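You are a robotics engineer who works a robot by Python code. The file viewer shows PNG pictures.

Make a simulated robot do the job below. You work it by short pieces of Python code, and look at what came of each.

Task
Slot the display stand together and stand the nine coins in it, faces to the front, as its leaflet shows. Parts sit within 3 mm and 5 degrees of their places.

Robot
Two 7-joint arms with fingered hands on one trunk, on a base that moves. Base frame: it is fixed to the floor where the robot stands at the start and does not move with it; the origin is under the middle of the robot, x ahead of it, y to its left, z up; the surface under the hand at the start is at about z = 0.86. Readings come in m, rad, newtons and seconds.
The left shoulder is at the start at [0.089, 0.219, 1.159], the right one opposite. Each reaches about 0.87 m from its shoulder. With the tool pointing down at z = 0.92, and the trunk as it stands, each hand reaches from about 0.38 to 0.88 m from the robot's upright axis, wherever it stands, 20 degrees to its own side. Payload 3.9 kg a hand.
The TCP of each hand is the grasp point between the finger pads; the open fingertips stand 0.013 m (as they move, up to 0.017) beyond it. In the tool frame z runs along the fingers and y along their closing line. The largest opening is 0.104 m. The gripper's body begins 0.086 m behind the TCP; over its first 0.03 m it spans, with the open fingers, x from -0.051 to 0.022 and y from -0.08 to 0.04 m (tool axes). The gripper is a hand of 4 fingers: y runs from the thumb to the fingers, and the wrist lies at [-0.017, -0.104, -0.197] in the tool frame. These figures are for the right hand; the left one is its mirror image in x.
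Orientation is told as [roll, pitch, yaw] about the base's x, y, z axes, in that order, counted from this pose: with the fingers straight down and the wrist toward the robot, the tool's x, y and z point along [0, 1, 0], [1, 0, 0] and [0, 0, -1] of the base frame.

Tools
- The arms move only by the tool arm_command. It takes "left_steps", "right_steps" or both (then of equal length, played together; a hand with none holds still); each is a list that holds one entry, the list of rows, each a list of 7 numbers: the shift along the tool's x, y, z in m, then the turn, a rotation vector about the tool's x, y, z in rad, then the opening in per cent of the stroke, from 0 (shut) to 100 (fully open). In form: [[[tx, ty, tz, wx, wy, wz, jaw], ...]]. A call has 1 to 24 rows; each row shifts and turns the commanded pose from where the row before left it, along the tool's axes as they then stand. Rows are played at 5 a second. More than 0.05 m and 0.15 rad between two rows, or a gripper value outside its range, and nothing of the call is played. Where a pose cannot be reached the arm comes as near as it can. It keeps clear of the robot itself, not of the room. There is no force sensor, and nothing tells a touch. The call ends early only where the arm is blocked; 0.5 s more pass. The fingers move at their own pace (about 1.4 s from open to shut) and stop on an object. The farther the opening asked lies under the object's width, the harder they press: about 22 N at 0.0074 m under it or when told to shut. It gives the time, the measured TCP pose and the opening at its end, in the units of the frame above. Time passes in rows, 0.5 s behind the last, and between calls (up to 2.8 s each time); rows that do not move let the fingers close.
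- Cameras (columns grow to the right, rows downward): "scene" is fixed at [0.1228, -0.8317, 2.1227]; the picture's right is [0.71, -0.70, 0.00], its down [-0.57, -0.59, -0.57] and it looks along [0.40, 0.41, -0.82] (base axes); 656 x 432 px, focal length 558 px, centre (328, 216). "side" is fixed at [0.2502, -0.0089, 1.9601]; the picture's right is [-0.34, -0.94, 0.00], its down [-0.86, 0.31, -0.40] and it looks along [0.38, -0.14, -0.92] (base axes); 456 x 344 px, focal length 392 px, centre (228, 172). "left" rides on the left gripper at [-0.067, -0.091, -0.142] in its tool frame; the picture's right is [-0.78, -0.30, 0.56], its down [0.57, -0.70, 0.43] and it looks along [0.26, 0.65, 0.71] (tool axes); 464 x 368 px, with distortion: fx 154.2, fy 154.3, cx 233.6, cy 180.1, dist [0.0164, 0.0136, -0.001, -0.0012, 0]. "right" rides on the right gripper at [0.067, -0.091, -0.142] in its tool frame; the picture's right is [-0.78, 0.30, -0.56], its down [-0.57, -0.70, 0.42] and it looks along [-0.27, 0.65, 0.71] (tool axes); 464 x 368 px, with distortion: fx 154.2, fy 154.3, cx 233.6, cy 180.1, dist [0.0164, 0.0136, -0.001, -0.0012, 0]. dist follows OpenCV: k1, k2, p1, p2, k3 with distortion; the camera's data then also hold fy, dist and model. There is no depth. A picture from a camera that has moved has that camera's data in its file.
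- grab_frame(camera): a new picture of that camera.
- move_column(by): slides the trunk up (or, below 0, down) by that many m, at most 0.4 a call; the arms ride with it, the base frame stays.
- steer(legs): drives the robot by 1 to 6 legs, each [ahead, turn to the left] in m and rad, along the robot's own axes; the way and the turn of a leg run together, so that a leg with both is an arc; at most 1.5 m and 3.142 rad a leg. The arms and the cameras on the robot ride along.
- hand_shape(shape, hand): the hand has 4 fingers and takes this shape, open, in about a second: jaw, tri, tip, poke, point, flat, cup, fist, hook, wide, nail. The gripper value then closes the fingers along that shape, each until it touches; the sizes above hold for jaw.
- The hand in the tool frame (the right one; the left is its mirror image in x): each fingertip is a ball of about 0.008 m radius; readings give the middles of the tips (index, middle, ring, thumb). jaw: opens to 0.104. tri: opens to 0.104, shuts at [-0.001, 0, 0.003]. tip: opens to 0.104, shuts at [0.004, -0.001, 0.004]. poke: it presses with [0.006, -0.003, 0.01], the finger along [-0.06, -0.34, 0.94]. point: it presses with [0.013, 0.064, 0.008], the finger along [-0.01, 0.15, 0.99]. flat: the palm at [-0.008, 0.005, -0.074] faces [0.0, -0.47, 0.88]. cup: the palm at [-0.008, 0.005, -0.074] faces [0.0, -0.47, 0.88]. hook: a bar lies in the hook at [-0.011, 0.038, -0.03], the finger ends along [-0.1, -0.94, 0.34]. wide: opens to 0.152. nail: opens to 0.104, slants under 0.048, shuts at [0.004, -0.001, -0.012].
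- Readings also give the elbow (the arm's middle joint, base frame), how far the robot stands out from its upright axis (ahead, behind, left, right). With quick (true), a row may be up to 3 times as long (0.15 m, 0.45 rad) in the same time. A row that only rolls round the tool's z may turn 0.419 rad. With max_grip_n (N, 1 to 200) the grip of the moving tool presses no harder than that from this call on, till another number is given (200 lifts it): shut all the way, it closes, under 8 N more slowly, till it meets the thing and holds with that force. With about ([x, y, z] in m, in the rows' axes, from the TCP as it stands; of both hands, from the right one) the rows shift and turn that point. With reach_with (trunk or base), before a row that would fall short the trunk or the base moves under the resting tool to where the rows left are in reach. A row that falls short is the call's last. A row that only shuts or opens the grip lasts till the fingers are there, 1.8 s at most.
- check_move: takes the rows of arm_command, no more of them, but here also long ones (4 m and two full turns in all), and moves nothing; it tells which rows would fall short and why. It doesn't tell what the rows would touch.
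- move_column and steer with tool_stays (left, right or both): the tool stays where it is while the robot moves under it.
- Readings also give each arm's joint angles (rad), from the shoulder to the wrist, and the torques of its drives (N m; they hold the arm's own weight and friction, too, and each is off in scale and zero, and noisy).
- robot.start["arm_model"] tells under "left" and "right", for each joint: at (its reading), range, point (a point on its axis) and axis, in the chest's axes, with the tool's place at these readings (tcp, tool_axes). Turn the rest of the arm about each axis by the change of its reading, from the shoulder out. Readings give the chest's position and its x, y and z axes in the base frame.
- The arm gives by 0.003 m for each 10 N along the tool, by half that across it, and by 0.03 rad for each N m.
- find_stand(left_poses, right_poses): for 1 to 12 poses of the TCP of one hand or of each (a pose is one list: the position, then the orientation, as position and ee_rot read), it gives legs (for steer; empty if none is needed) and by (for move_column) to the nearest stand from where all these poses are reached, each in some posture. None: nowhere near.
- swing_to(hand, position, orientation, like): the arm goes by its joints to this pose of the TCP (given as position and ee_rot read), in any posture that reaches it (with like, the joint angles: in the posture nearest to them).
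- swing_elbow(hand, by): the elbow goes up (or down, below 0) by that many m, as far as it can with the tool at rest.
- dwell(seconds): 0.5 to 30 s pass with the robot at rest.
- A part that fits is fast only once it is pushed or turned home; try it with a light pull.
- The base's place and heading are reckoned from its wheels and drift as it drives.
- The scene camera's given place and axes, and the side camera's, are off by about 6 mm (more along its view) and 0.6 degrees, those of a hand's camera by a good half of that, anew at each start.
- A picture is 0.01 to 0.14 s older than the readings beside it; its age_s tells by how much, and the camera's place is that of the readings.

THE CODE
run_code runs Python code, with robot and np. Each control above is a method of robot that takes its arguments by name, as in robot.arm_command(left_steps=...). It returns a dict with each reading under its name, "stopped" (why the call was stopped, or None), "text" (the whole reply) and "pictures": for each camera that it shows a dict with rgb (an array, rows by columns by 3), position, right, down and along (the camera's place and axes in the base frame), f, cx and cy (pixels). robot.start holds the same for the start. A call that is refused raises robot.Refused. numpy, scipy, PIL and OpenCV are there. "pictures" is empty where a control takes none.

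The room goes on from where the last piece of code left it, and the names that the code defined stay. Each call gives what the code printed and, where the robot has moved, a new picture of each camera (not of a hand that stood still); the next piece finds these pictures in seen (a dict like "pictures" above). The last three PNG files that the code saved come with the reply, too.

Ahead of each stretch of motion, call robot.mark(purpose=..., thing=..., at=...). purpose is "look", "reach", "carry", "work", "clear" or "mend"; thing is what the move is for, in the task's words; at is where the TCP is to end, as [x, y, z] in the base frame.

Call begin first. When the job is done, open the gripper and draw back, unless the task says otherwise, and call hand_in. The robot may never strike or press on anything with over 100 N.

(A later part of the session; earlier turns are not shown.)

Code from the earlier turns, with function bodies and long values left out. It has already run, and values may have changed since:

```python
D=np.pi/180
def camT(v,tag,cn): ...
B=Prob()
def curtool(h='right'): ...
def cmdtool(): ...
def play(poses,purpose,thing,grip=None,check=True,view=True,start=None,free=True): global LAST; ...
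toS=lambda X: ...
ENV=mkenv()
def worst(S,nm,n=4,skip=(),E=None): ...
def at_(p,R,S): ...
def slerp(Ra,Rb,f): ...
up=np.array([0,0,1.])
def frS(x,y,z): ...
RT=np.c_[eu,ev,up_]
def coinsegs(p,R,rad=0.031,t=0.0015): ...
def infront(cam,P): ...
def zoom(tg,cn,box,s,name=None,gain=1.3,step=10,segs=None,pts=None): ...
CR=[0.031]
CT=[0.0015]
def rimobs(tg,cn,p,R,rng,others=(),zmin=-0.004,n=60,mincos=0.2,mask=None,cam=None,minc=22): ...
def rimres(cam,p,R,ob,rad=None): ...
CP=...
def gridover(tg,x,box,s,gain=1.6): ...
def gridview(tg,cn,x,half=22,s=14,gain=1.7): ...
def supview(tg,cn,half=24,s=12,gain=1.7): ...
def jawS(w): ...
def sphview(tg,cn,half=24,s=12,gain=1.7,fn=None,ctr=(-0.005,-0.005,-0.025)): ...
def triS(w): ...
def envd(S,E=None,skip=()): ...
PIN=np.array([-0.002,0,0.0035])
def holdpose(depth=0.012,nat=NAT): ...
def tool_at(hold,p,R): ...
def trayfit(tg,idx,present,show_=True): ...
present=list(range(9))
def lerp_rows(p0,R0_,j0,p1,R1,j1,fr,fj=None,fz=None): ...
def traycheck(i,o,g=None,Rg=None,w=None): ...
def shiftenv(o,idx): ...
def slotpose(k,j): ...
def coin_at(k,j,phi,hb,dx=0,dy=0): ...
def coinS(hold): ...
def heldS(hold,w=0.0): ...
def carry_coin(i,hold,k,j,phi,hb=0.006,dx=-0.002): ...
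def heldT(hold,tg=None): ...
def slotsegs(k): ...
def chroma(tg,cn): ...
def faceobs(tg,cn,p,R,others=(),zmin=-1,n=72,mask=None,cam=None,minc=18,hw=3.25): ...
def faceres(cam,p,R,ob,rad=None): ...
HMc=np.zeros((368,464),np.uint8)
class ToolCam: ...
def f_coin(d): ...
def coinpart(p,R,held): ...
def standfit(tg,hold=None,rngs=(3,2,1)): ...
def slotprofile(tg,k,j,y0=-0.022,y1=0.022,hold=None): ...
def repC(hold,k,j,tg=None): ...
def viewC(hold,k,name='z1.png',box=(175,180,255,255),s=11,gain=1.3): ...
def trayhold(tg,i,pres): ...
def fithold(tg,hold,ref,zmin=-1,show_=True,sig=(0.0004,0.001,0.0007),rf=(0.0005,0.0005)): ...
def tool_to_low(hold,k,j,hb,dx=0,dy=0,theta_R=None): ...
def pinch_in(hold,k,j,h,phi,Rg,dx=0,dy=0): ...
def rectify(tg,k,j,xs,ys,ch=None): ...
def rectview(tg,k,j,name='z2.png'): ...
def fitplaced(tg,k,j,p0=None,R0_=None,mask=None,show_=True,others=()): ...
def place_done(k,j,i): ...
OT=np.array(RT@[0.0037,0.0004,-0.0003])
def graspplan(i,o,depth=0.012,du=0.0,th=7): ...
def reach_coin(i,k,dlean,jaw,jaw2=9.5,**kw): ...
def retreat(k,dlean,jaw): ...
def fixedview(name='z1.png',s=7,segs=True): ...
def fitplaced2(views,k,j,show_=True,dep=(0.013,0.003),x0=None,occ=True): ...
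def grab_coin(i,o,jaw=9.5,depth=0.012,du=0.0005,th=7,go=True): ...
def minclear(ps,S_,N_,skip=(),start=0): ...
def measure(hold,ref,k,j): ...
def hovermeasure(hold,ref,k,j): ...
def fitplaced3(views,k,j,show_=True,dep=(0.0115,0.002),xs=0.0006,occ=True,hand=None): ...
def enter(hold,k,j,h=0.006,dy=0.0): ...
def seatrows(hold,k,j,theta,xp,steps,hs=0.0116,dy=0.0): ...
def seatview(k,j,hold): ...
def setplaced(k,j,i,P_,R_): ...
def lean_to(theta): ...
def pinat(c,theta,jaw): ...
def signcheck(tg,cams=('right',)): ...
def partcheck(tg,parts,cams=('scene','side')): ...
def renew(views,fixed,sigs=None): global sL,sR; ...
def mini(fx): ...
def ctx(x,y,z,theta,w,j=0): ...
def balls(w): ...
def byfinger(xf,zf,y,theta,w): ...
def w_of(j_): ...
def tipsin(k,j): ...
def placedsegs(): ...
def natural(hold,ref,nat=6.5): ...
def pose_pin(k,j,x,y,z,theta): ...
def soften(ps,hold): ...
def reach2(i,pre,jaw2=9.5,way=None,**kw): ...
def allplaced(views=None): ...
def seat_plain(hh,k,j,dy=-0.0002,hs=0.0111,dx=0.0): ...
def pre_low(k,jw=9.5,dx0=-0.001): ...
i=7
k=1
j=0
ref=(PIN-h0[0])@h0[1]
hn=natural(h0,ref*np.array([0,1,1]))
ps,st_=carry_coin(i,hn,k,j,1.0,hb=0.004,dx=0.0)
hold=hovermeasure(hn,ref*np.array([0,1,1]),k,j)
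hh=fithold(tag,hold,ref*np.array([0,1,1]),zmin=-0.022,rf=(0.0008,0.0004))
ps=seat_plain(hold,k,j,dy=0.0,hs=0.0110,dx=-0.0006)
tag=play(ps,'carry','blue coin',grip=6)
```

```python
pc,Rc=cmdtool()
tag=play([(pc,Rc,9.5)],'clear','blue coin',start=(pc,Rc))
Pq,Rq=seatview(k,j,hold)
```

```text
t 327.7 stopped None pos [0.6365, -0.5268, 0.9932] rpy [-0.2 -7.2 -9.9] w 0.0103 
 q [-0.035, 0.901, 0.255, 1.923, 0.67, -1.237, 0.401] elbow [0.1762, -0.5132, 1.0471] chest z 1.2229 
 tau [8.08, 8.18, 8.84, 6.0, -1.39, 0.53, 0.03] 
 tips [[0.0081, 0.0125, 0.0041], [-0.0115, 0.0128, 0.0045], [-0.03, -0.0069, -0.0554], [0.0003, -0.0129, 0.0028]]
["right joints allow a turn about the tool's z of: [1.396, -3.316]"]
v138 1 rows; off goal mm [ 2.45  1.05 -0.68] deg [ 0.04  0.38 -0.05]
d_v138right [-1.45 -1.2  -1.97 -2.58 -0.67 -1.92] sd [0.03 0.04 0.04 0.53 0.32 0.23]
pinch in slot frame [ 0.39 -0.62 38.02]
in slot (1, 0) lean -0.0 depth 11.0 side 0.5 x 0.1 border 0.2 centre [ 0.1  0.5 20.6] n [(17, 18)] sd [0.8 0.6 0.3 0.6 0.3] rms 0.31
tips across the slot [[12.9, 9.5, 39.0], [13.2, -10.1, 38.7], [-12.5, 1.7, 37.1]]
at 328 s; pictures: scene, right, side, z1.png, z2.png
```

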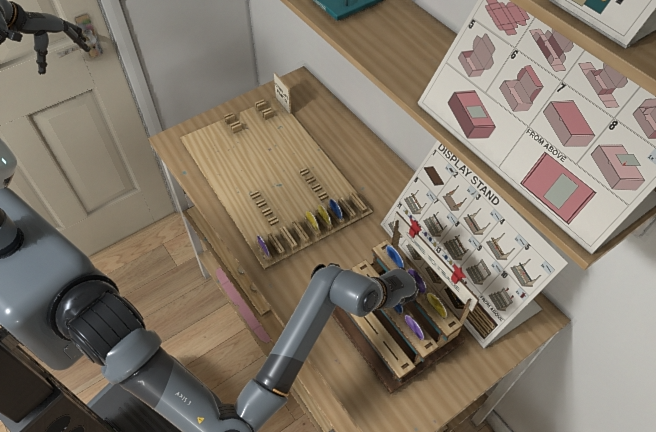

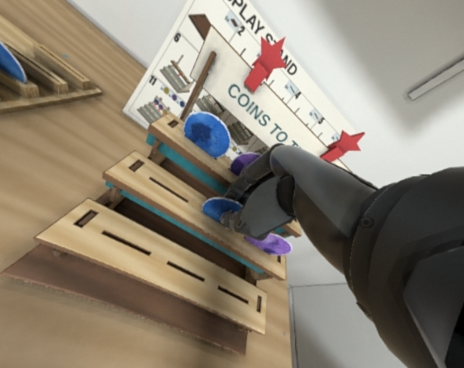

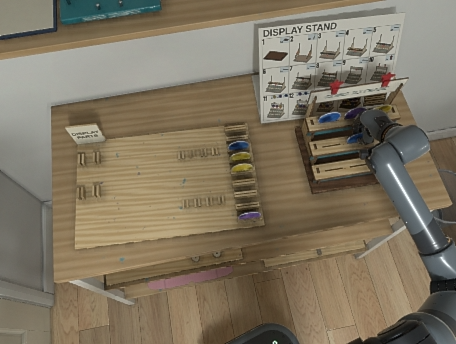

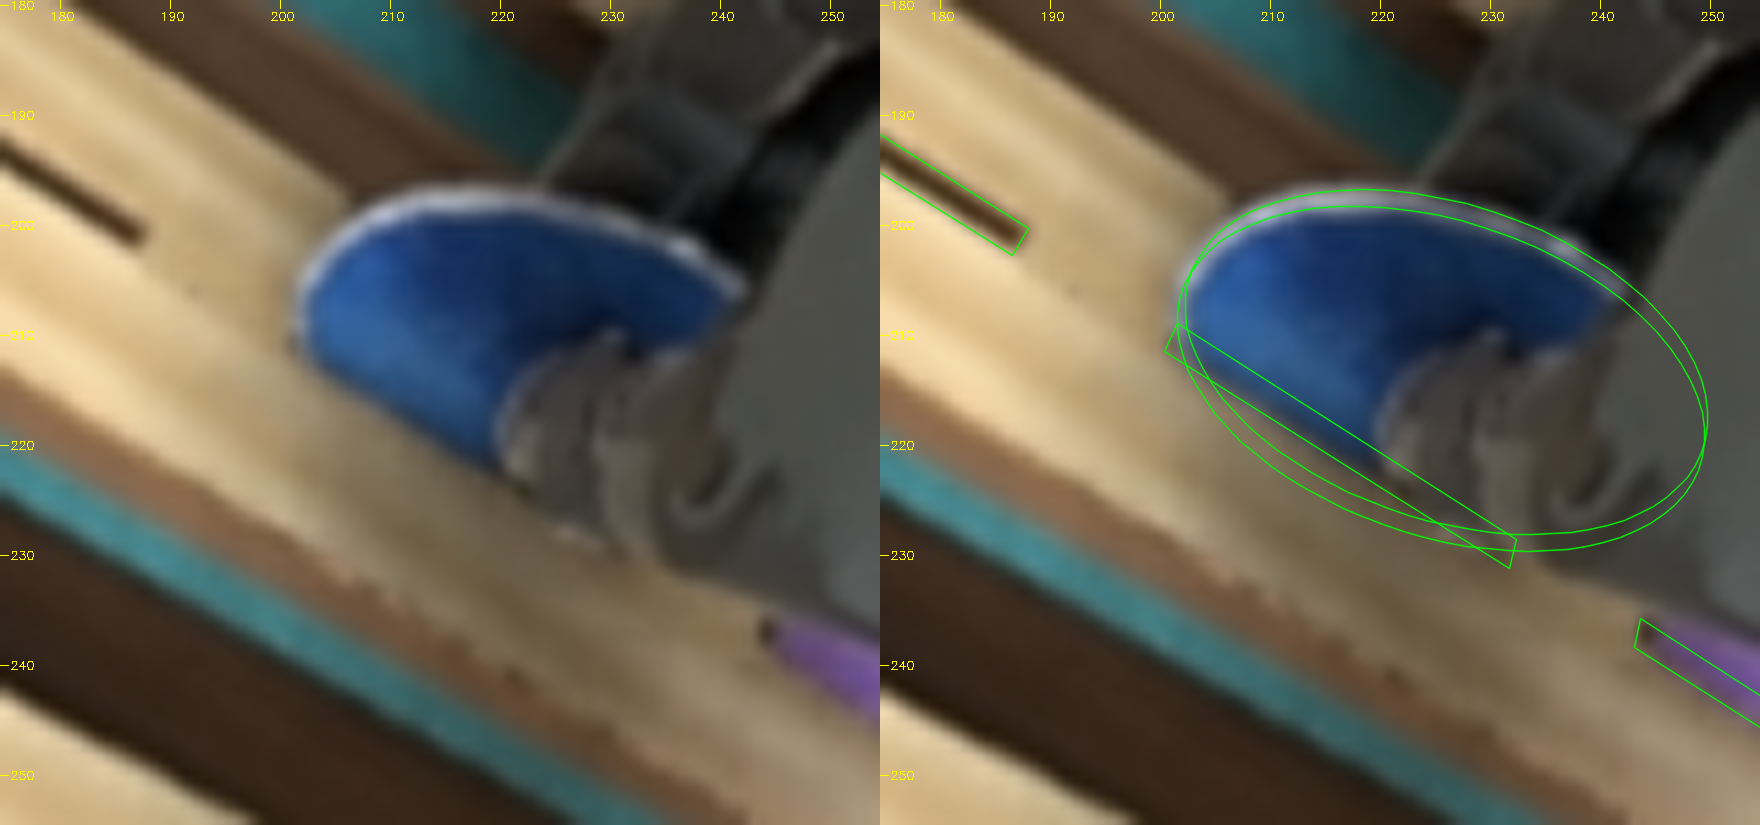

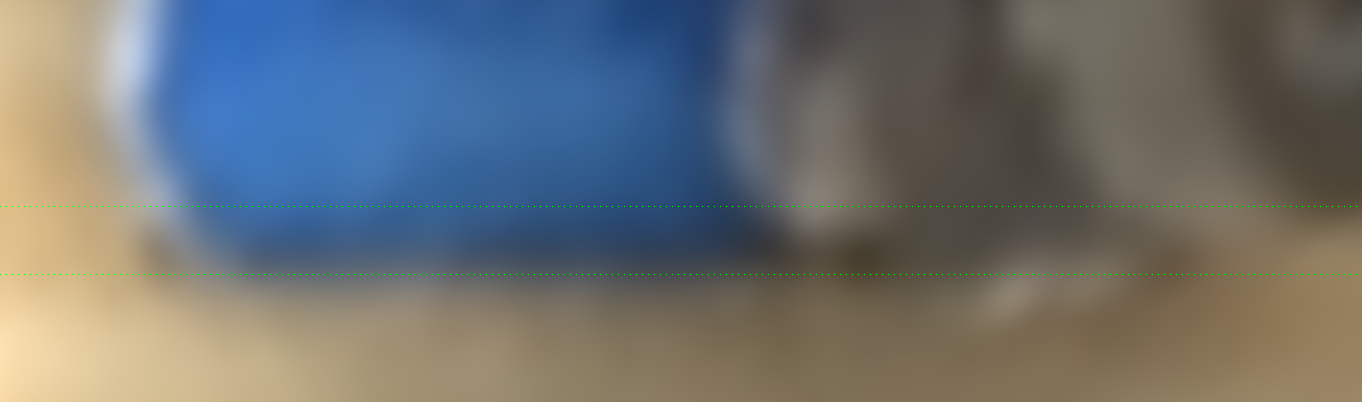

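```python
setplaced(k,j,i,Pq,Rq)
for th_ in (7,9,11):
    for dp in (0.010,0.012):
        g_,Rg_=graspplan(4,np.zeros(3),dp,0.0,th_)
        print(th_,dp,worst(at_(g_,Rg_,triS(0.0115)[0]),triS(0.0115)[1],4,skip=('coin4',)))
pre,st_=pre_low(k,dx0=-0.0002)
g_,Rg_=graspplan(4,OT,th=9,depth=0.011); R0_=pre[-1][1]
way=[(frS(-16,40,150),R0_,9.5),(frS(-14,200,135),slerp(R0_,Rg_,0.6),9.5)]
ps=reach2(4,pre,way=way,th=9,depth=0.011,du=-0.0012)
for q_ in ps: print(np.round(toS(q_[0])*1000,1),round(np.arcsin(q_[1][2,1])/D,1),round(q_[2],1))
minclear(ps,*triS(0.011),start=0);minclear(ps[:-2],*triS(0.011),start=2)
```

```text
7 0.01 middle-coin5 2; index-coin5 6; thumb-holders 15; index-holders 18
7 0.012 middle-coin5 0; index-coin5 6; thumb-holders 13; index-holders 16
9 0.01 middle-coin5 3; index-coin5 7; thumb-holders 15; index-holders 18
9 0.012 middle-coin5 1; index-coin5 6; thumb-holders 13; index-holders 16
11 0.01 middle-coin5 4; index-coin5 8; thumb-holders 14; index-holders 19
11 0.012 middle-coin5 2; index-coin5 7; thumb-holders 12; index-holders 17
[ -9.5   1.2 120.7] 7.5 9.5
[-10.3   1.2 131.7] 7.5 9.5
[-12.5   6.2 145.6] 7.5 9.5
[-13.7  18.4 147.2] 7.5 9.5
[-15.8  47.9 149.1] 7.5 9.5
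[-15.3  94.6 144.9] 7.8 9.5
[-14.7 141.3 140.5] 8.1 9.5
[-14.  187.7 134.5] 8.3 9.5
[-12.9 233.5 125.3] 8.5 9.5
[-11.5 278.7 113.4] 8.7 9.5
[-10.1 323.8 100.9] 8.9 9.5
[ -9.7 335.7  80. ] 9.0 9.5
[ -9.7 335.7  67.7] 9.0 9.5
margin 0.40; index-placed10 4@1; middle-placed10 4@1; thumb-placed10 4@0; thumb-coin4 7@12; middle-coin4 12@12; index-coin4 13@12; middle-placed20 13@0; middle-shelf2 15@0
margin 0.40; middle-placed10 11@2; index-placed10 12@2; thumb-placed10 12@2
at 328 s; pictures: none, as the robot has not moved
```

```python
ps=reach2(4,pre,way=[(frS(-16,40,150),R0_,9.5),(frS(-14,200,135),slerp(R0_,graspplan(4,OT,th=12)[1],0.6),8.5)],jaw2=8.0,th=12,depth=0.0105,du=-0.0018)
tag=play(ps,'reach','yellow coin',start=st_)
o_=trayfit(tag,[4,5,6],present); traycheck(4,o_)
allplaced()
zoom(tag,'right',(170,130,300,280),7,name='z2.png',segs=sum([coinsegs(CP[i_][0]+o_,CP[i_][1],CR[0],CT[0]) for i_ in present],[]))
grab_coin(4,o_,jaw=8.0,depth=0.0105,du=0.0,th=12,go=False);
```

```text
t 330.8 stopped None pos [0.6897, -0.1958, 0.9464] rpy [  0.2 -11.7 -12.2] w 0.0094 
 q [0.428, 0.565, -0.579, 1.857, -0.019, -1.428, 1.073] elbow [0.2978, -0.3974, 1.0066] chest z 1.2234 
 tau [12.6, 2.89, 7.38, 7.8, -1.75, 0.39, 0.03] 
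 tips [[0.0085, 0.0119, 0.0037], [-0.0116, 0.0125, 0.0035], [-0.0299, -0.0065, -0.0532], [0.0003, -0.0129, 0.0028]]
["right joints allow a turn about the tool's z of: [1.571, -4.189]"]
v139 13 rows; off goal mm [0.48 2.09 0.62] deg [0.28 0.15 0.15]
coins seen shifted (u,v,z) mm [2.51 1.74 0.76] n {4: 9, 5: 7, 6: 6} rms 0.46
tips against the coin (u,v,z over its top) mm [[11.4, 10.8, 14.6], [12.0, -9.3, 14.8], [-13.0, 2.6, 10.4]]
in slot (2, 0) lean 1.0 depth 11.3 side -0.5 x -0.2 border 0.6 centre [-0.7 -0.5 20.3] n [(11, 0), (10, 0)] sd [0.9 0.5 0.8 0.6 0.4] rms 0.35
in slot (2, -1) lean 5.2 depth 11.3 side 1.5 x -0.4 border 0.6 centre [-2.7  1.5 20.2] n [(10, 0), (11, 0)] sd [0.9 0.5 1.  0.7 0.4] rms 0.57
in slot (2, 1) lean 3.9 depth 11.3 side 1.9 x -0.1 border 0.6 centre [-1.9  1.9 20.3] n [(11, 0), (11, 0)] sd [0.8 0.5 0.7 0.6 0.4] rms 0.25
in slot (1, -1) lean 4.8 depth 11.3 side -0.2 x -0.2 border 0.6 centre [-2.3 -0.2 20.2] n [(11, 0), (9, 0)] sd [0.8 0.5 1.  0.6 0.4] rms 0.32
in slot (1, 0) lean 0.2 depth 11.2 side 0.8 x -0.1 border 0.6 centre [-0.2  0.8 20.4] n [(11, 0), (11, 0)] sd [0.9 0.5 0.8 0.6 0.4] rms 0.29
move [  0.3  -0.3 -22.8] clear: middle-coin5 4; index-coin5 8; thumb-holders 14
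at 331 s; pictures: scene, right, side, z2.png
```

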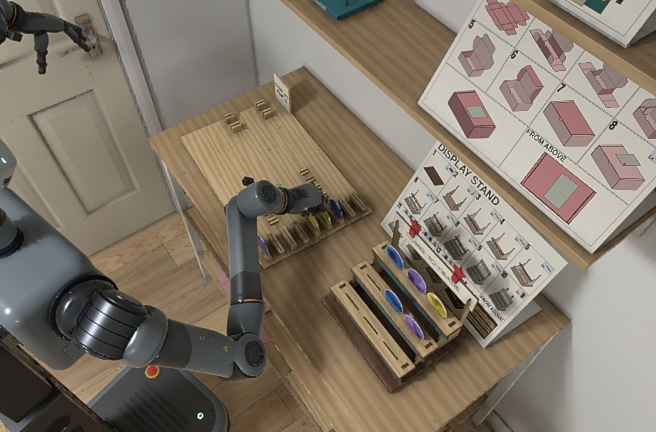

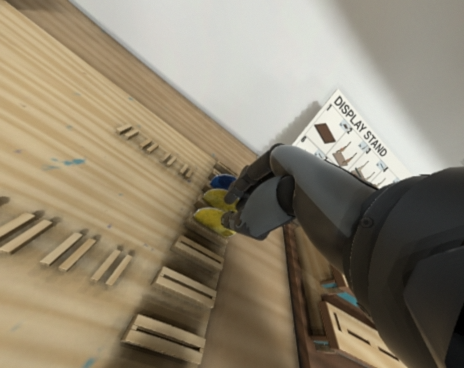

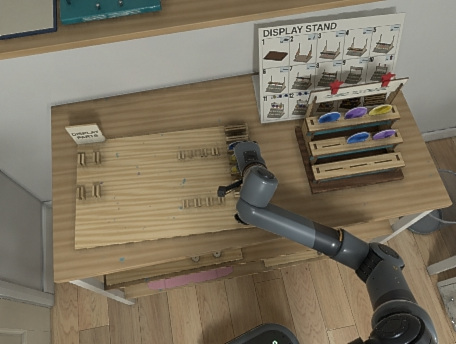

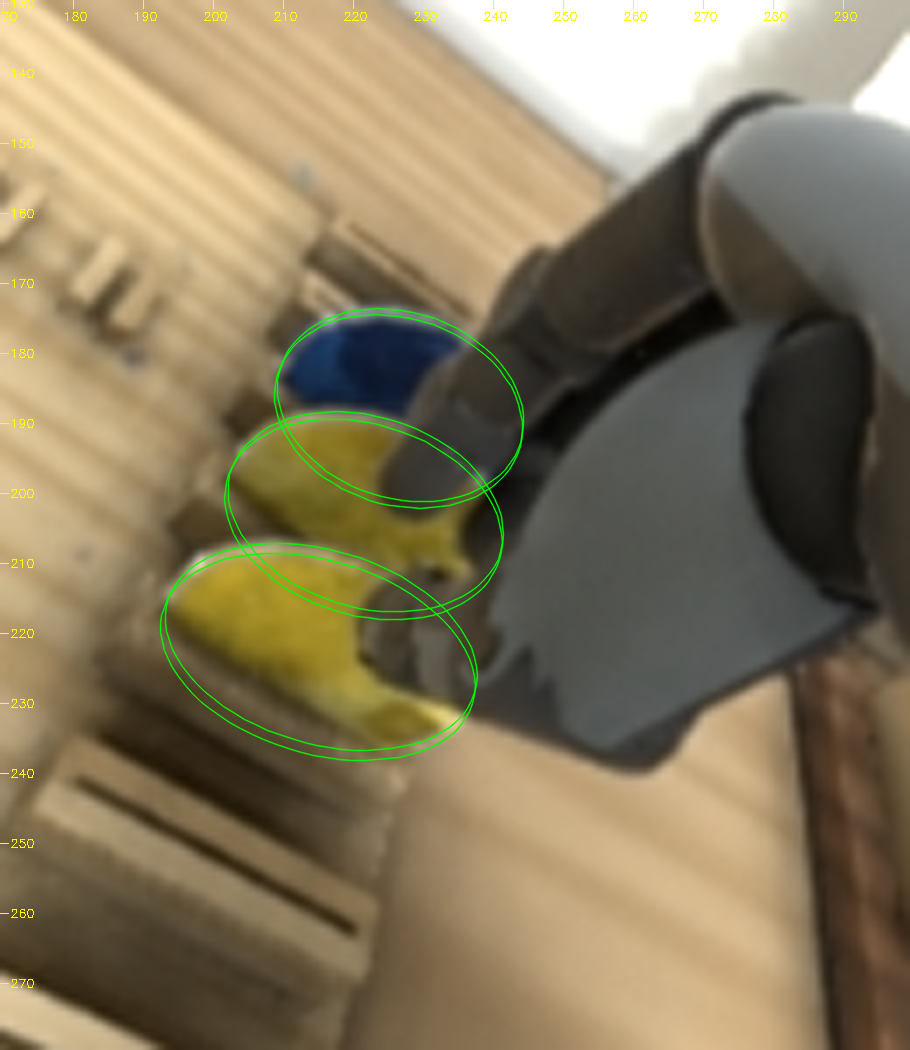

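```python
cam_=camT(B.v,tag,'right')
cpos=cam_.t; ray=(CP[4][0]+o_+up*0.02-cpos); ray/=np.linalg.norm(ray)
print('ray',np.round(RT.T@ray,2))
o2=o_+ray*((-0.0007-o_[2])/ray[2]); print(np.round(RT.T@o2*1000,2))
traycheck(4,o2)
grab_coin(4,(o_+2*o2)/3,jaw=8.0,depth=0.0105,du=0.0,th=12,go=False);
```

```text
ray [ 0.6  -0.34 -0.72]
[ 3.72  1.05 -0.7 ]
tips against the coin (u,v,z over its top) mm [[10.2, 11.5, 16.1], [10.7, -8.6, 16.3], [-14.3, 3.3, 11.8]]
move [  1.1  -0.7 -23.8] clear: middle-coin5 4; index-coin5 8; thumb-holders 13
at 331 s; pictures: none, as the robot has not moved
```

```python
i=4;k=1;j=1
tag=grab_coin(i,(o_+2*o2)/3,jaw=8.0,depth=0.0105,du=0.0,th=12)
present.remove(i); ENV.pop('coin%d'%i); h0=trayhold(tag,i,present); ref=(PIN-h0[0])@h0[1]
zoom(tag,'right',(170,150,290,270),8,name='z2.png',segs=coinsegs(*heldT(h0),CR[0],CT[0]))
hn=natural(h0,ref*np.array([0,1,1]))
ps,st_=carry_coin(i,hn,k,j,1.0,hb=0.0045,dx=0.0006)
for q_ in ps: print(np.round(toS(q_[0])*1000,1),round(np.arcsin(q_[1][2,1])/D,1))
minclear(ps,*heldS(hn),start=3)
minclear(ps[:-2],*heldS(hn),start=3)
```

```text
move [  1.1  -0.7 -23.8] clear: middle-coin5 4; index-coin5 8; thumb-holders 13
t 332.7 stopped None pos [0.6917, -0.1964, 0.9233] rpy [ -0.2 -12.3 -12.1] w 0.0002 
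 q [0.41, 0.572, -0.611, 1.82, -0.047, -1.372, 1.107] elbow [0.2935, -0.403, 1.0042] chest z 1.2229 
 tau [12.18, 3.12, 7.2, 6.62, -1.91, 0.36, 0.03] 
 tips [[0.0065, 0.0063, 0.0043], [-0.0108, 0.0063, 0.0029], [-0.0301, -0.0066, -0.0544], [-0.0002, -0.0092, 0.0026]]
["right joints allow a turn about the tool's z of: [1.92, -4.189]"]
v140 5 rows; off goal mm [-1.04 -0.28 -0.36] deg [-0.03 -0.19  0.12]
coins seen shifted (u,v,z) mm [ 0.31  0.39 -0.15] n {5: 3, 6: 5} rms 0.40
in tray: hold [-1.5 -6.4 22.5] pitch 12.4 yaw 0.0 PIN in coin: depth 11.7 side -0.5 off 2.1 tips mid [-1.2 -1.4  3.1] n 18 moved [ 0.2  0.4 -0.  -0.8 -0.3]
[ -9.2 334.9  51.3] 12.2
[ -9.2 334.9  61.7] 12.2
[ -9.2 334.5  86.8] 12.2
[-11.5 316.9 113.9] 11.7
[-16.8 275.5 127.9] 10.5
[-22.3 233.2 141.2] 9.4
[-25.6 190.4 150.8] 8.4
[-23.7 146.5 151.6] 7.8
[-19.  107.1 147.2] 7.5
[-12.7  84.3 138.8] 7.5
[ -9.9  75.1 134.7] 7.5
margin 0.36; COIN-shelf1 4@10; COIN-placed10 12@10; middle-placed21 18@10
margin 0.36; COIN-shelf1 17@8
at 333 s; pictures: scene, right, side, z2.png
```

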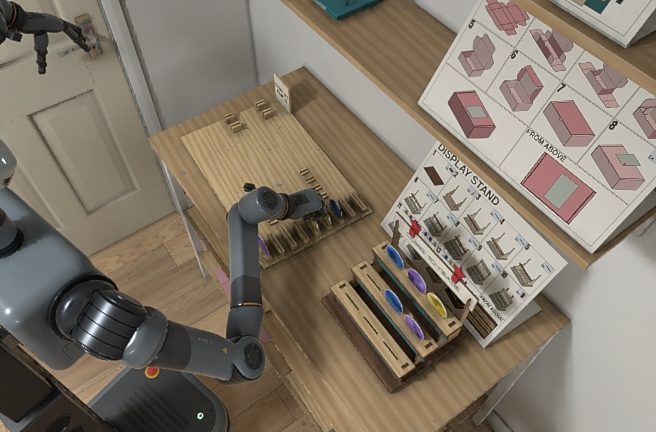

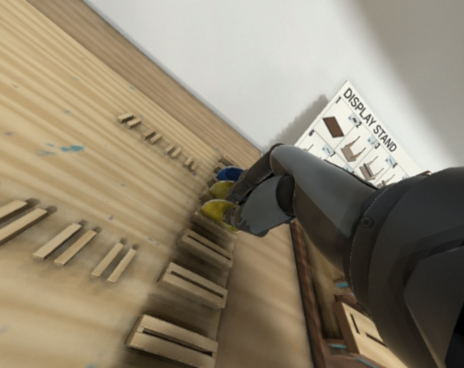

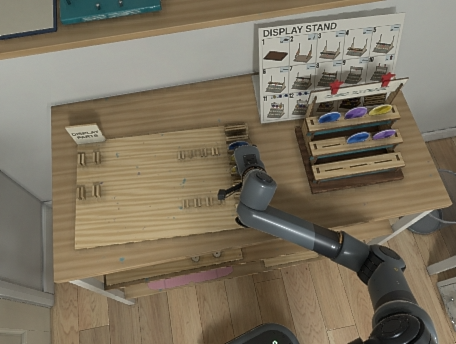

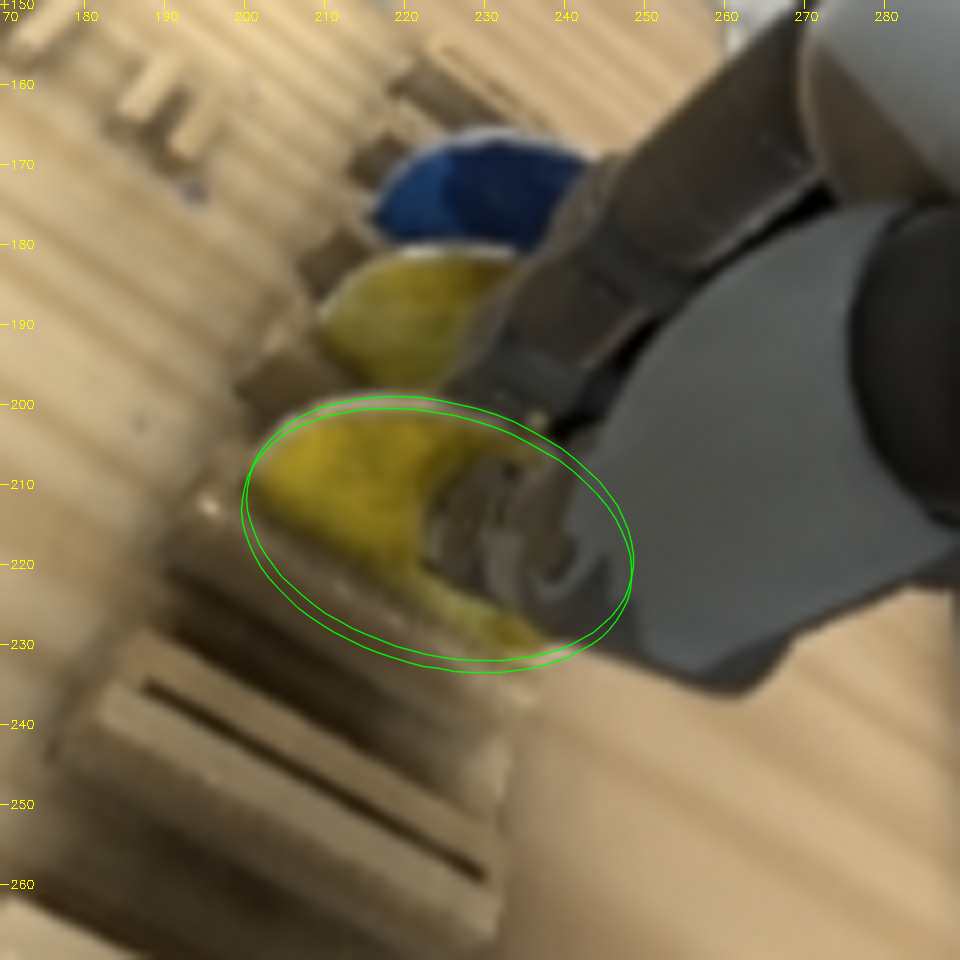

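```python
def fixoff(h0,off=-0.0002):
    tp,tR=curtool(); cpos=tR.T@(camT(B.v,tag,'right').t-tp)
    ray=h0[0]+h0[1][:,2]*0.015-cpos; ray/=np.linalg.norm(ray)
    cur=(PIN-h0[0])@h0[1][:,0]
    hq=(h0[0]+ray*((cur-off)/(ray@h0[1][:,0])),h0[1]); rq=(PIN-hq[0])@hq[1]
    print('ref',np.round(rq*1000,2),'depth %.1f'%((CR[0]-rq[2])*1000)); return hq,rq
h0,ref=fixoff(h0,0.0002)
hn=natural(h0,ref*np.array([0,1,1]))
ps,st_=carry_coin(i,hn,k,j,1.0,hb=0.0045,dx=0.0006)
minclear(ps,*heldS(hn),start=3)
tag=play(ps,'carry','yellow coin',start=st_)
hold=hovermeasure(hn,ref*np.array([0,1,1]),k,j)
```

```text
ref [ 0.2   0.61 21.95] depth 9.6
margin 0.36; COIN-shelf1 4@10; COIN-placed10 12@10; middle-placed21 18@10
t 335.4 stopped None pos [0.6472, -0.4518, 1.0152] rpy [-0.1 -7.6 -9.8] w 0.0017 
 q [0.068, 0.876, 0.119, 2.03, 0.555, -1.346, 0.56] elbow [0.2068, -0.5016, 1.0439] chest z 1.2229 
 tau [9.58, 7.25, 8.32, 5.53, -1.64, 0.51, 0.07] 
 tips [[0.007, 0.0063, 0.0038], [-0.0107, 0.0046, 0.0032], [-0.0304, -0.0052, -0.0638], [0.0, -0.008, 0.0022]]
["right joints allow a turn about the tool's z of: [1.222, -3.665]"]
v141 11 rows; off goal mm [ 1.19  1.55 -1.14] deg [-0.09 -0.23  0.14]
hold [-2.9 -2.5 24.8] pitch 6.9 yaw -3.3 depth 10.2 side 1.0 off -0.2 border 0.64 n 18 52 rms 0.29 sd [0.4 0.3 0.6 0.5 0.7 0.3]
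d_v141right [-1.92 -0.86 -2.28 -4.49 -1.07 -2.1 ] sd [0.04 0.08 0.06 1.   0.52 0.28]
lowest point in slot frame [ 0.03 -1.13  5.17] x at mouth 0.13 lean 1.1 yaw -3.3
slit [[0.14, 3.57, 13.0]]
at 335 s; pictures: scene, right, side, z1.png, z2.png
```

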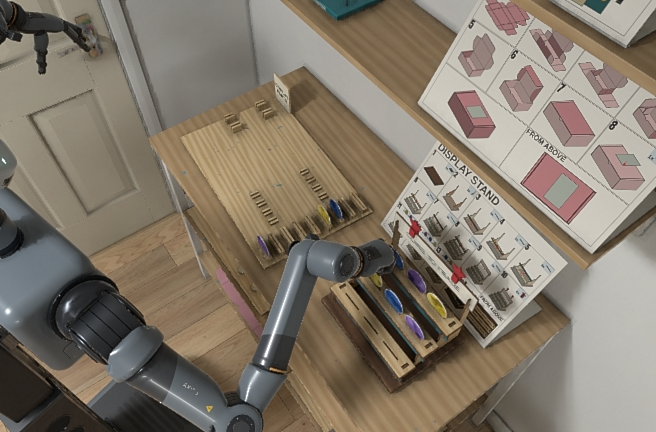

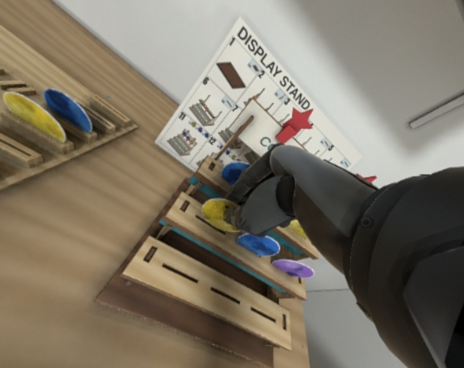

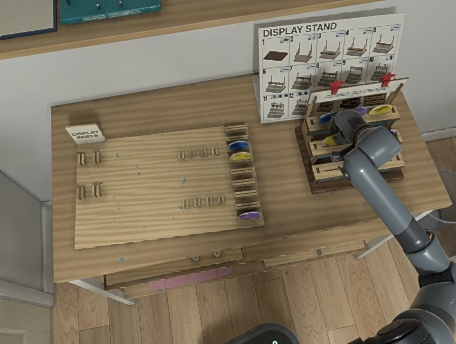

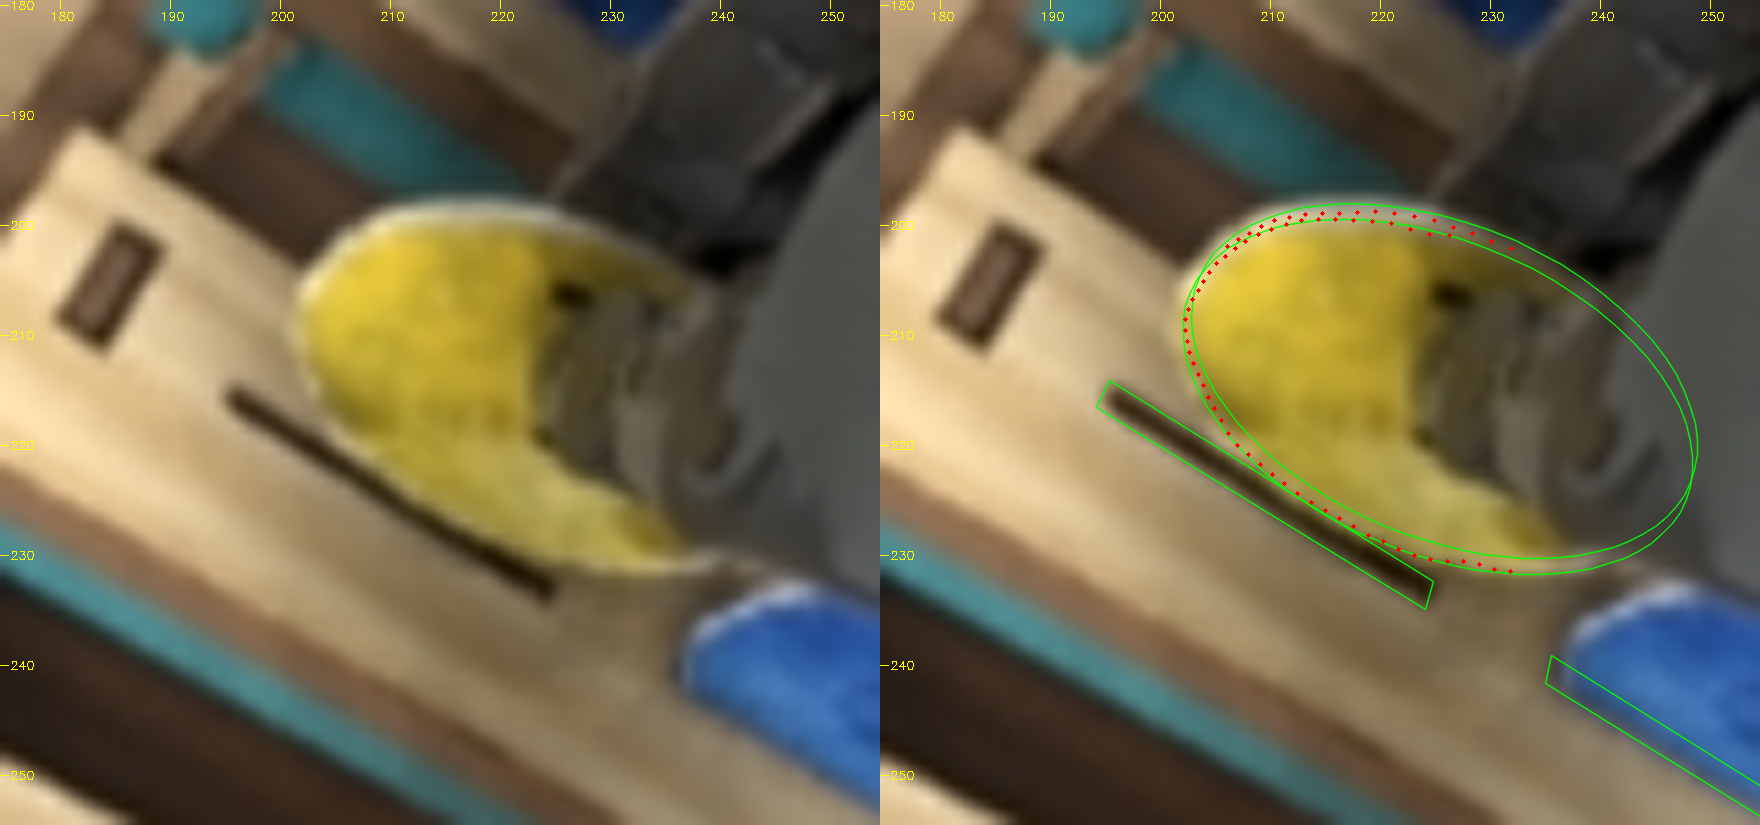

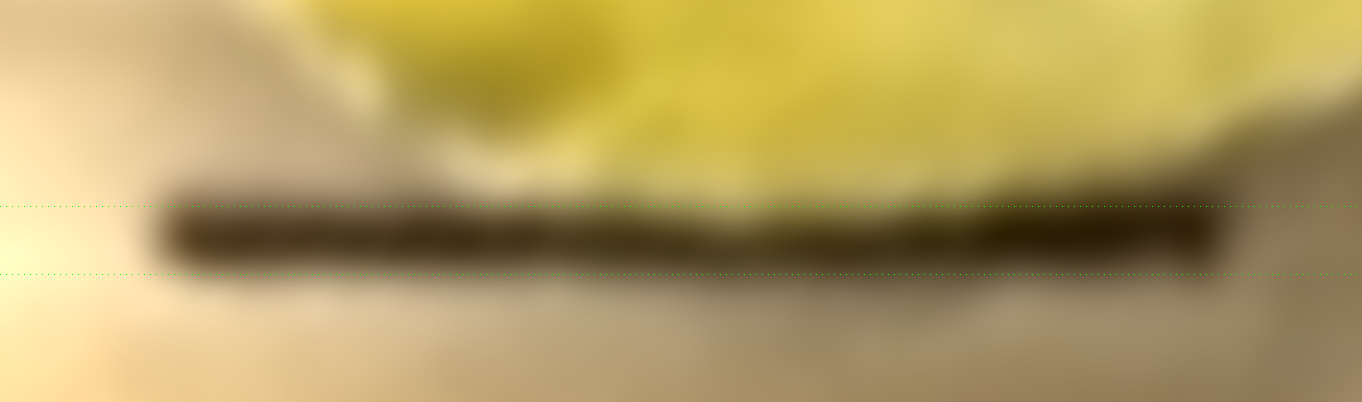

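```python
ps,so=enter(hold,k,j,h=0.005,dy=-0.0003)
minclear(ps,*heldS(hold),skip=('shelf1',))
tag=play(ps,'carry','yellow coin')
standfit(tag,hold)
hh=fithold(tag,hold,ref*np.array([0,1,1]),zmin=-0.022,rf=(0.0008,0.0004)); repC(hh,k,j); repC(hold,k,j); viewC(hold,k); rectview(tag,k,j)
print(tipsin(k,j))
```

```text
lowest point in slot frame [ 0.03 -1.13  5.17] x at mouth 0.13 lean 1.1 yaw -3.3
slit 0.14 [[0.9, 0.6, -2.1], [1.1, 0.7, -4.2], [1.1, 0.7, -7.2], [1.1, 0.7, -10.2]]
margin 0.48; COIN-placed10 11@3; middle-placed21 16@3; COIN-riser1 16@3
t 336.5 stopped None pos [0.6487, -0.4521, 1.0052] rpy [ 0.1 -7.4 -6.3] w 0.0017 
 q [0.054, 0.874, 0.124, 2.011, 0.602, -1.302, 0.492] elbow [0.2034, -0.502, 1.0442] chest z 1.2229 
 tau [8.59, 6.97, 8.22, 5.82, -1.58, 0.56, 0.05] 
 tips [[0.007, 0.0063, 0.0038], [-0.0107, 0.0046, 0.0032], [-0.0304, -0.0052, -0.0638], [0.0, -0.008, 0.0022]]
["right joints allow a turn about the tool's z of: [1.222, -3.491]"]
v142 4 rows; off goal mm [ 1.93  1.2  -1.28] deg [0.4  0.72 0.28]
d_v142right [-0.37 -0.73 -1.9  -3.49 -1.51 -2.57] sd [0.04 0.06 0.06 0.91 0.54 0.26]
hold [-2.9 -2.1 24.9] pitch 5.9 yaw -3.4 depth 10.1 side 1.0 off -0.2 border 0.76 n 17 29 rms 0.23 sd [0.5 0.3 0.6 0.9 0.8 0.3]
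lowest point in slot frame [ 1.97  0.36 -5.49] x at mouth 1.82 lean 1.6 yaw 0.2
lowest point in slot frame [ 1.04  0.29 -5.41] x at mouth 0.99 lean 0.6 yaw 0.2
[[6.0, 10.5, 48.1], [5.4, -7.3, 48.4], [-7.9, 2.6, 47.8]]
at 337 s; pictures: scene, right, side, z1.png, z2.png
```

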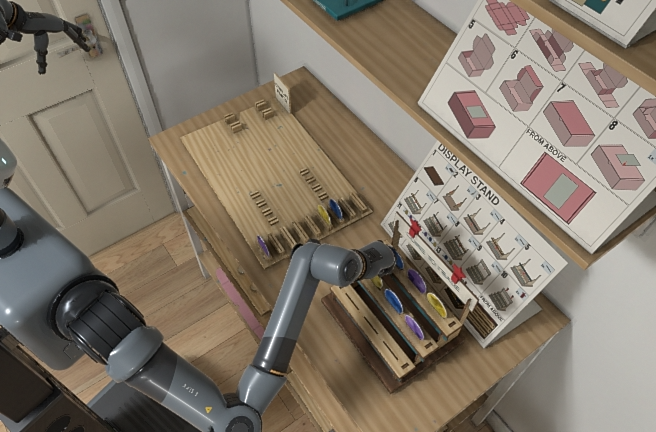

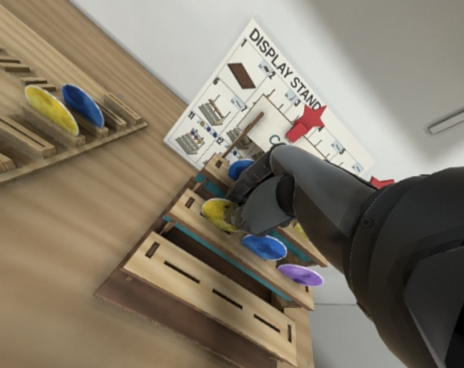

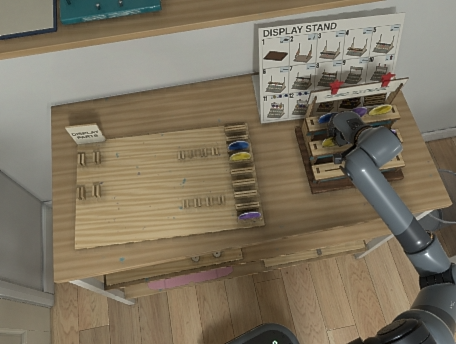

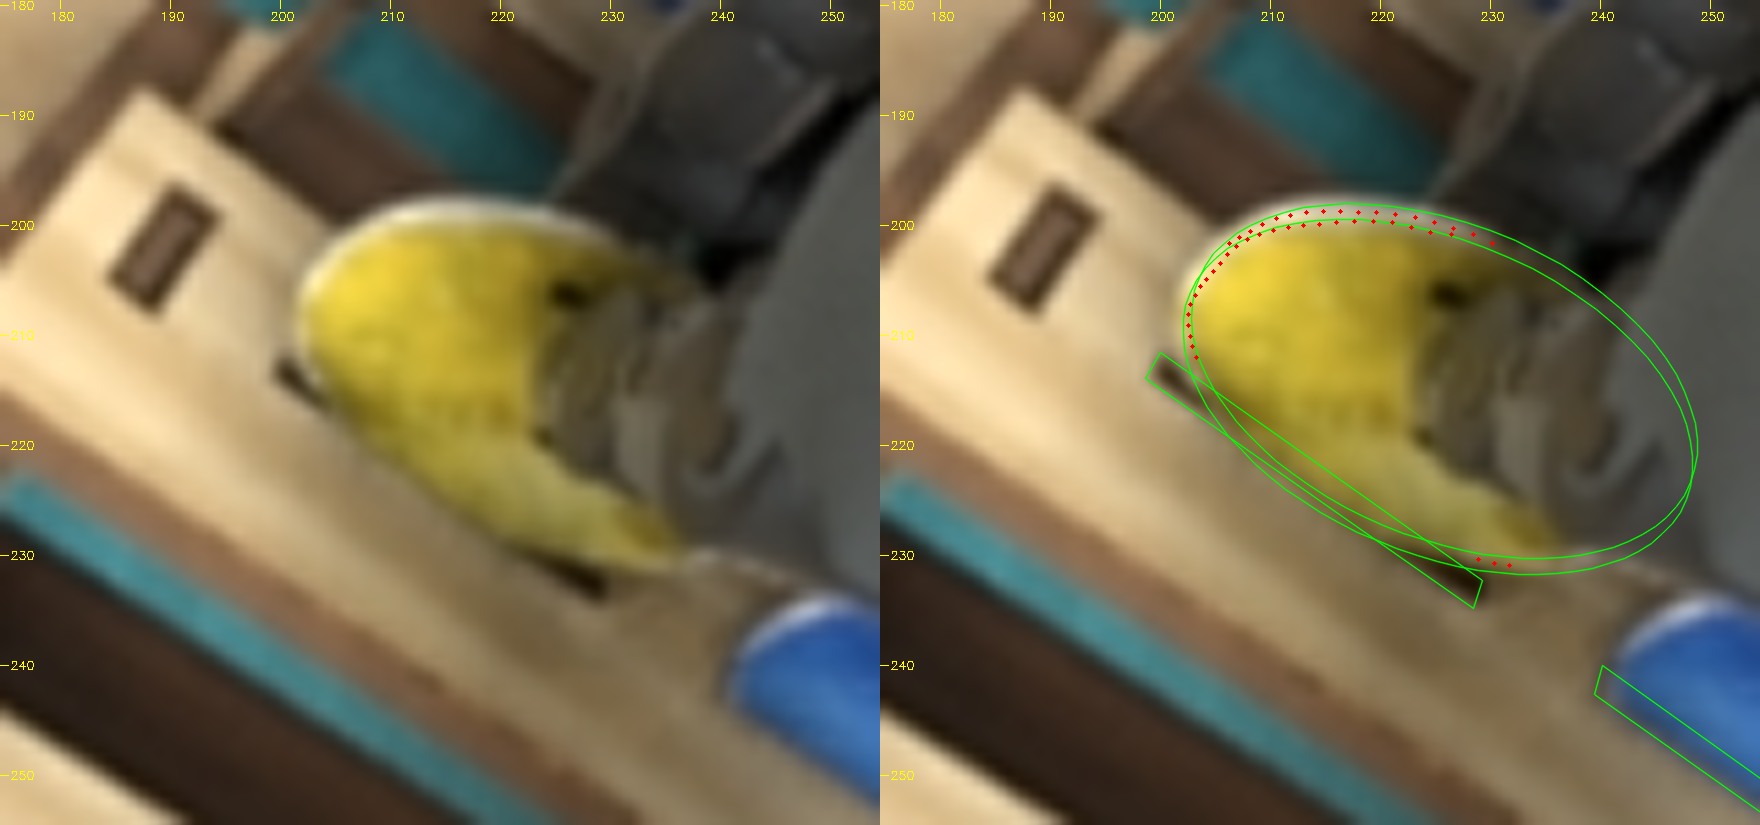

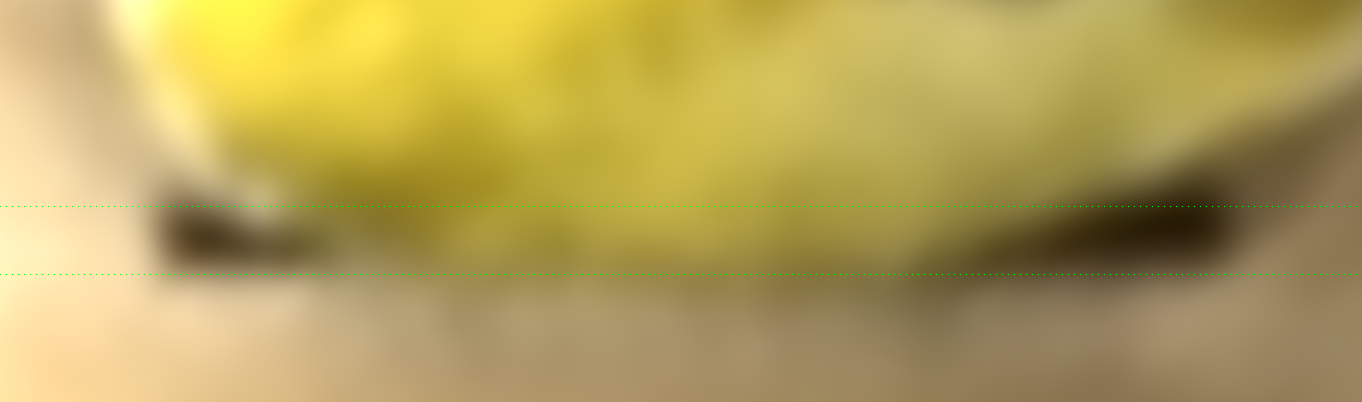

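```python
ps=seat_plain(hold,k,j,dy=-0.0003,hs=0.0110,dx=0.0003)
tag=play(ps,'carry','yellow coin',grip=6)
Pq,Rq=seatview(k,j,hold); repC(hold,k,j)
```

```text
lowest point in slot frame [ 1.04  0.29 -5.41] x at mouth 0.99 lean 0.6 yaw 0.2
move [ 0.3  -0.59 -5.59]
t 337.4 stopped None pos [0.6501, -0.4514, 0.9983] rpy [ 0.1 -7.4 -6.3] w 0.0 
 q [0.051, 0.869, 0.12, 2.004, 0.595, -1.292, 0.49] elbow [0.202, -0.5023, 1.0423] chest z 1.2229 
 tau [9.16, 7.45, 8.82, 6.08, -1.44, 0.52, 0.05] 
 tips [[0.0077, 0.0065, 0.0039], [-0.0107, 0.0046, 0.0032], [-0.0304, -0.0045, -0.0642], [0.0, -0.008, 0.0022]]
["right joints allow a turn about the tool's z of: [1.222, -3.491]"]
v143 2 rows; off goal mm [2.34 2.12 1.02] deg [0.17 0.17 0.14]
d_v143right [-1.37 -1.17 -0.94 -2.68 -3.49 -0.56] sd [0.03 0.06 0.06 0.85 0.51 0.26]
pinch in slot frame [ 0.85  0.97 42.87]
in slot (1, 1) lean -0.3 depth 10.9 side 0.2 x 0.2 border 0.6 centre [ 0.4  0.2 20.7] n [(14, 17)] sd [0.9 0.6 0.3 0.6 0.3] rms 0.42
tips across the slot [[6.7, 11.0, 43.3], [5.9, -7.4, 43.7], [-7.4, 2.5, 43.1]]
lowest point in slot frame [  1.57   0.15 -10.1 ] x at mouth 1.47 lean 0.6 yaw 0.2
at 337 s; pictures: scene, right, side, z1.png, z2.png
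```

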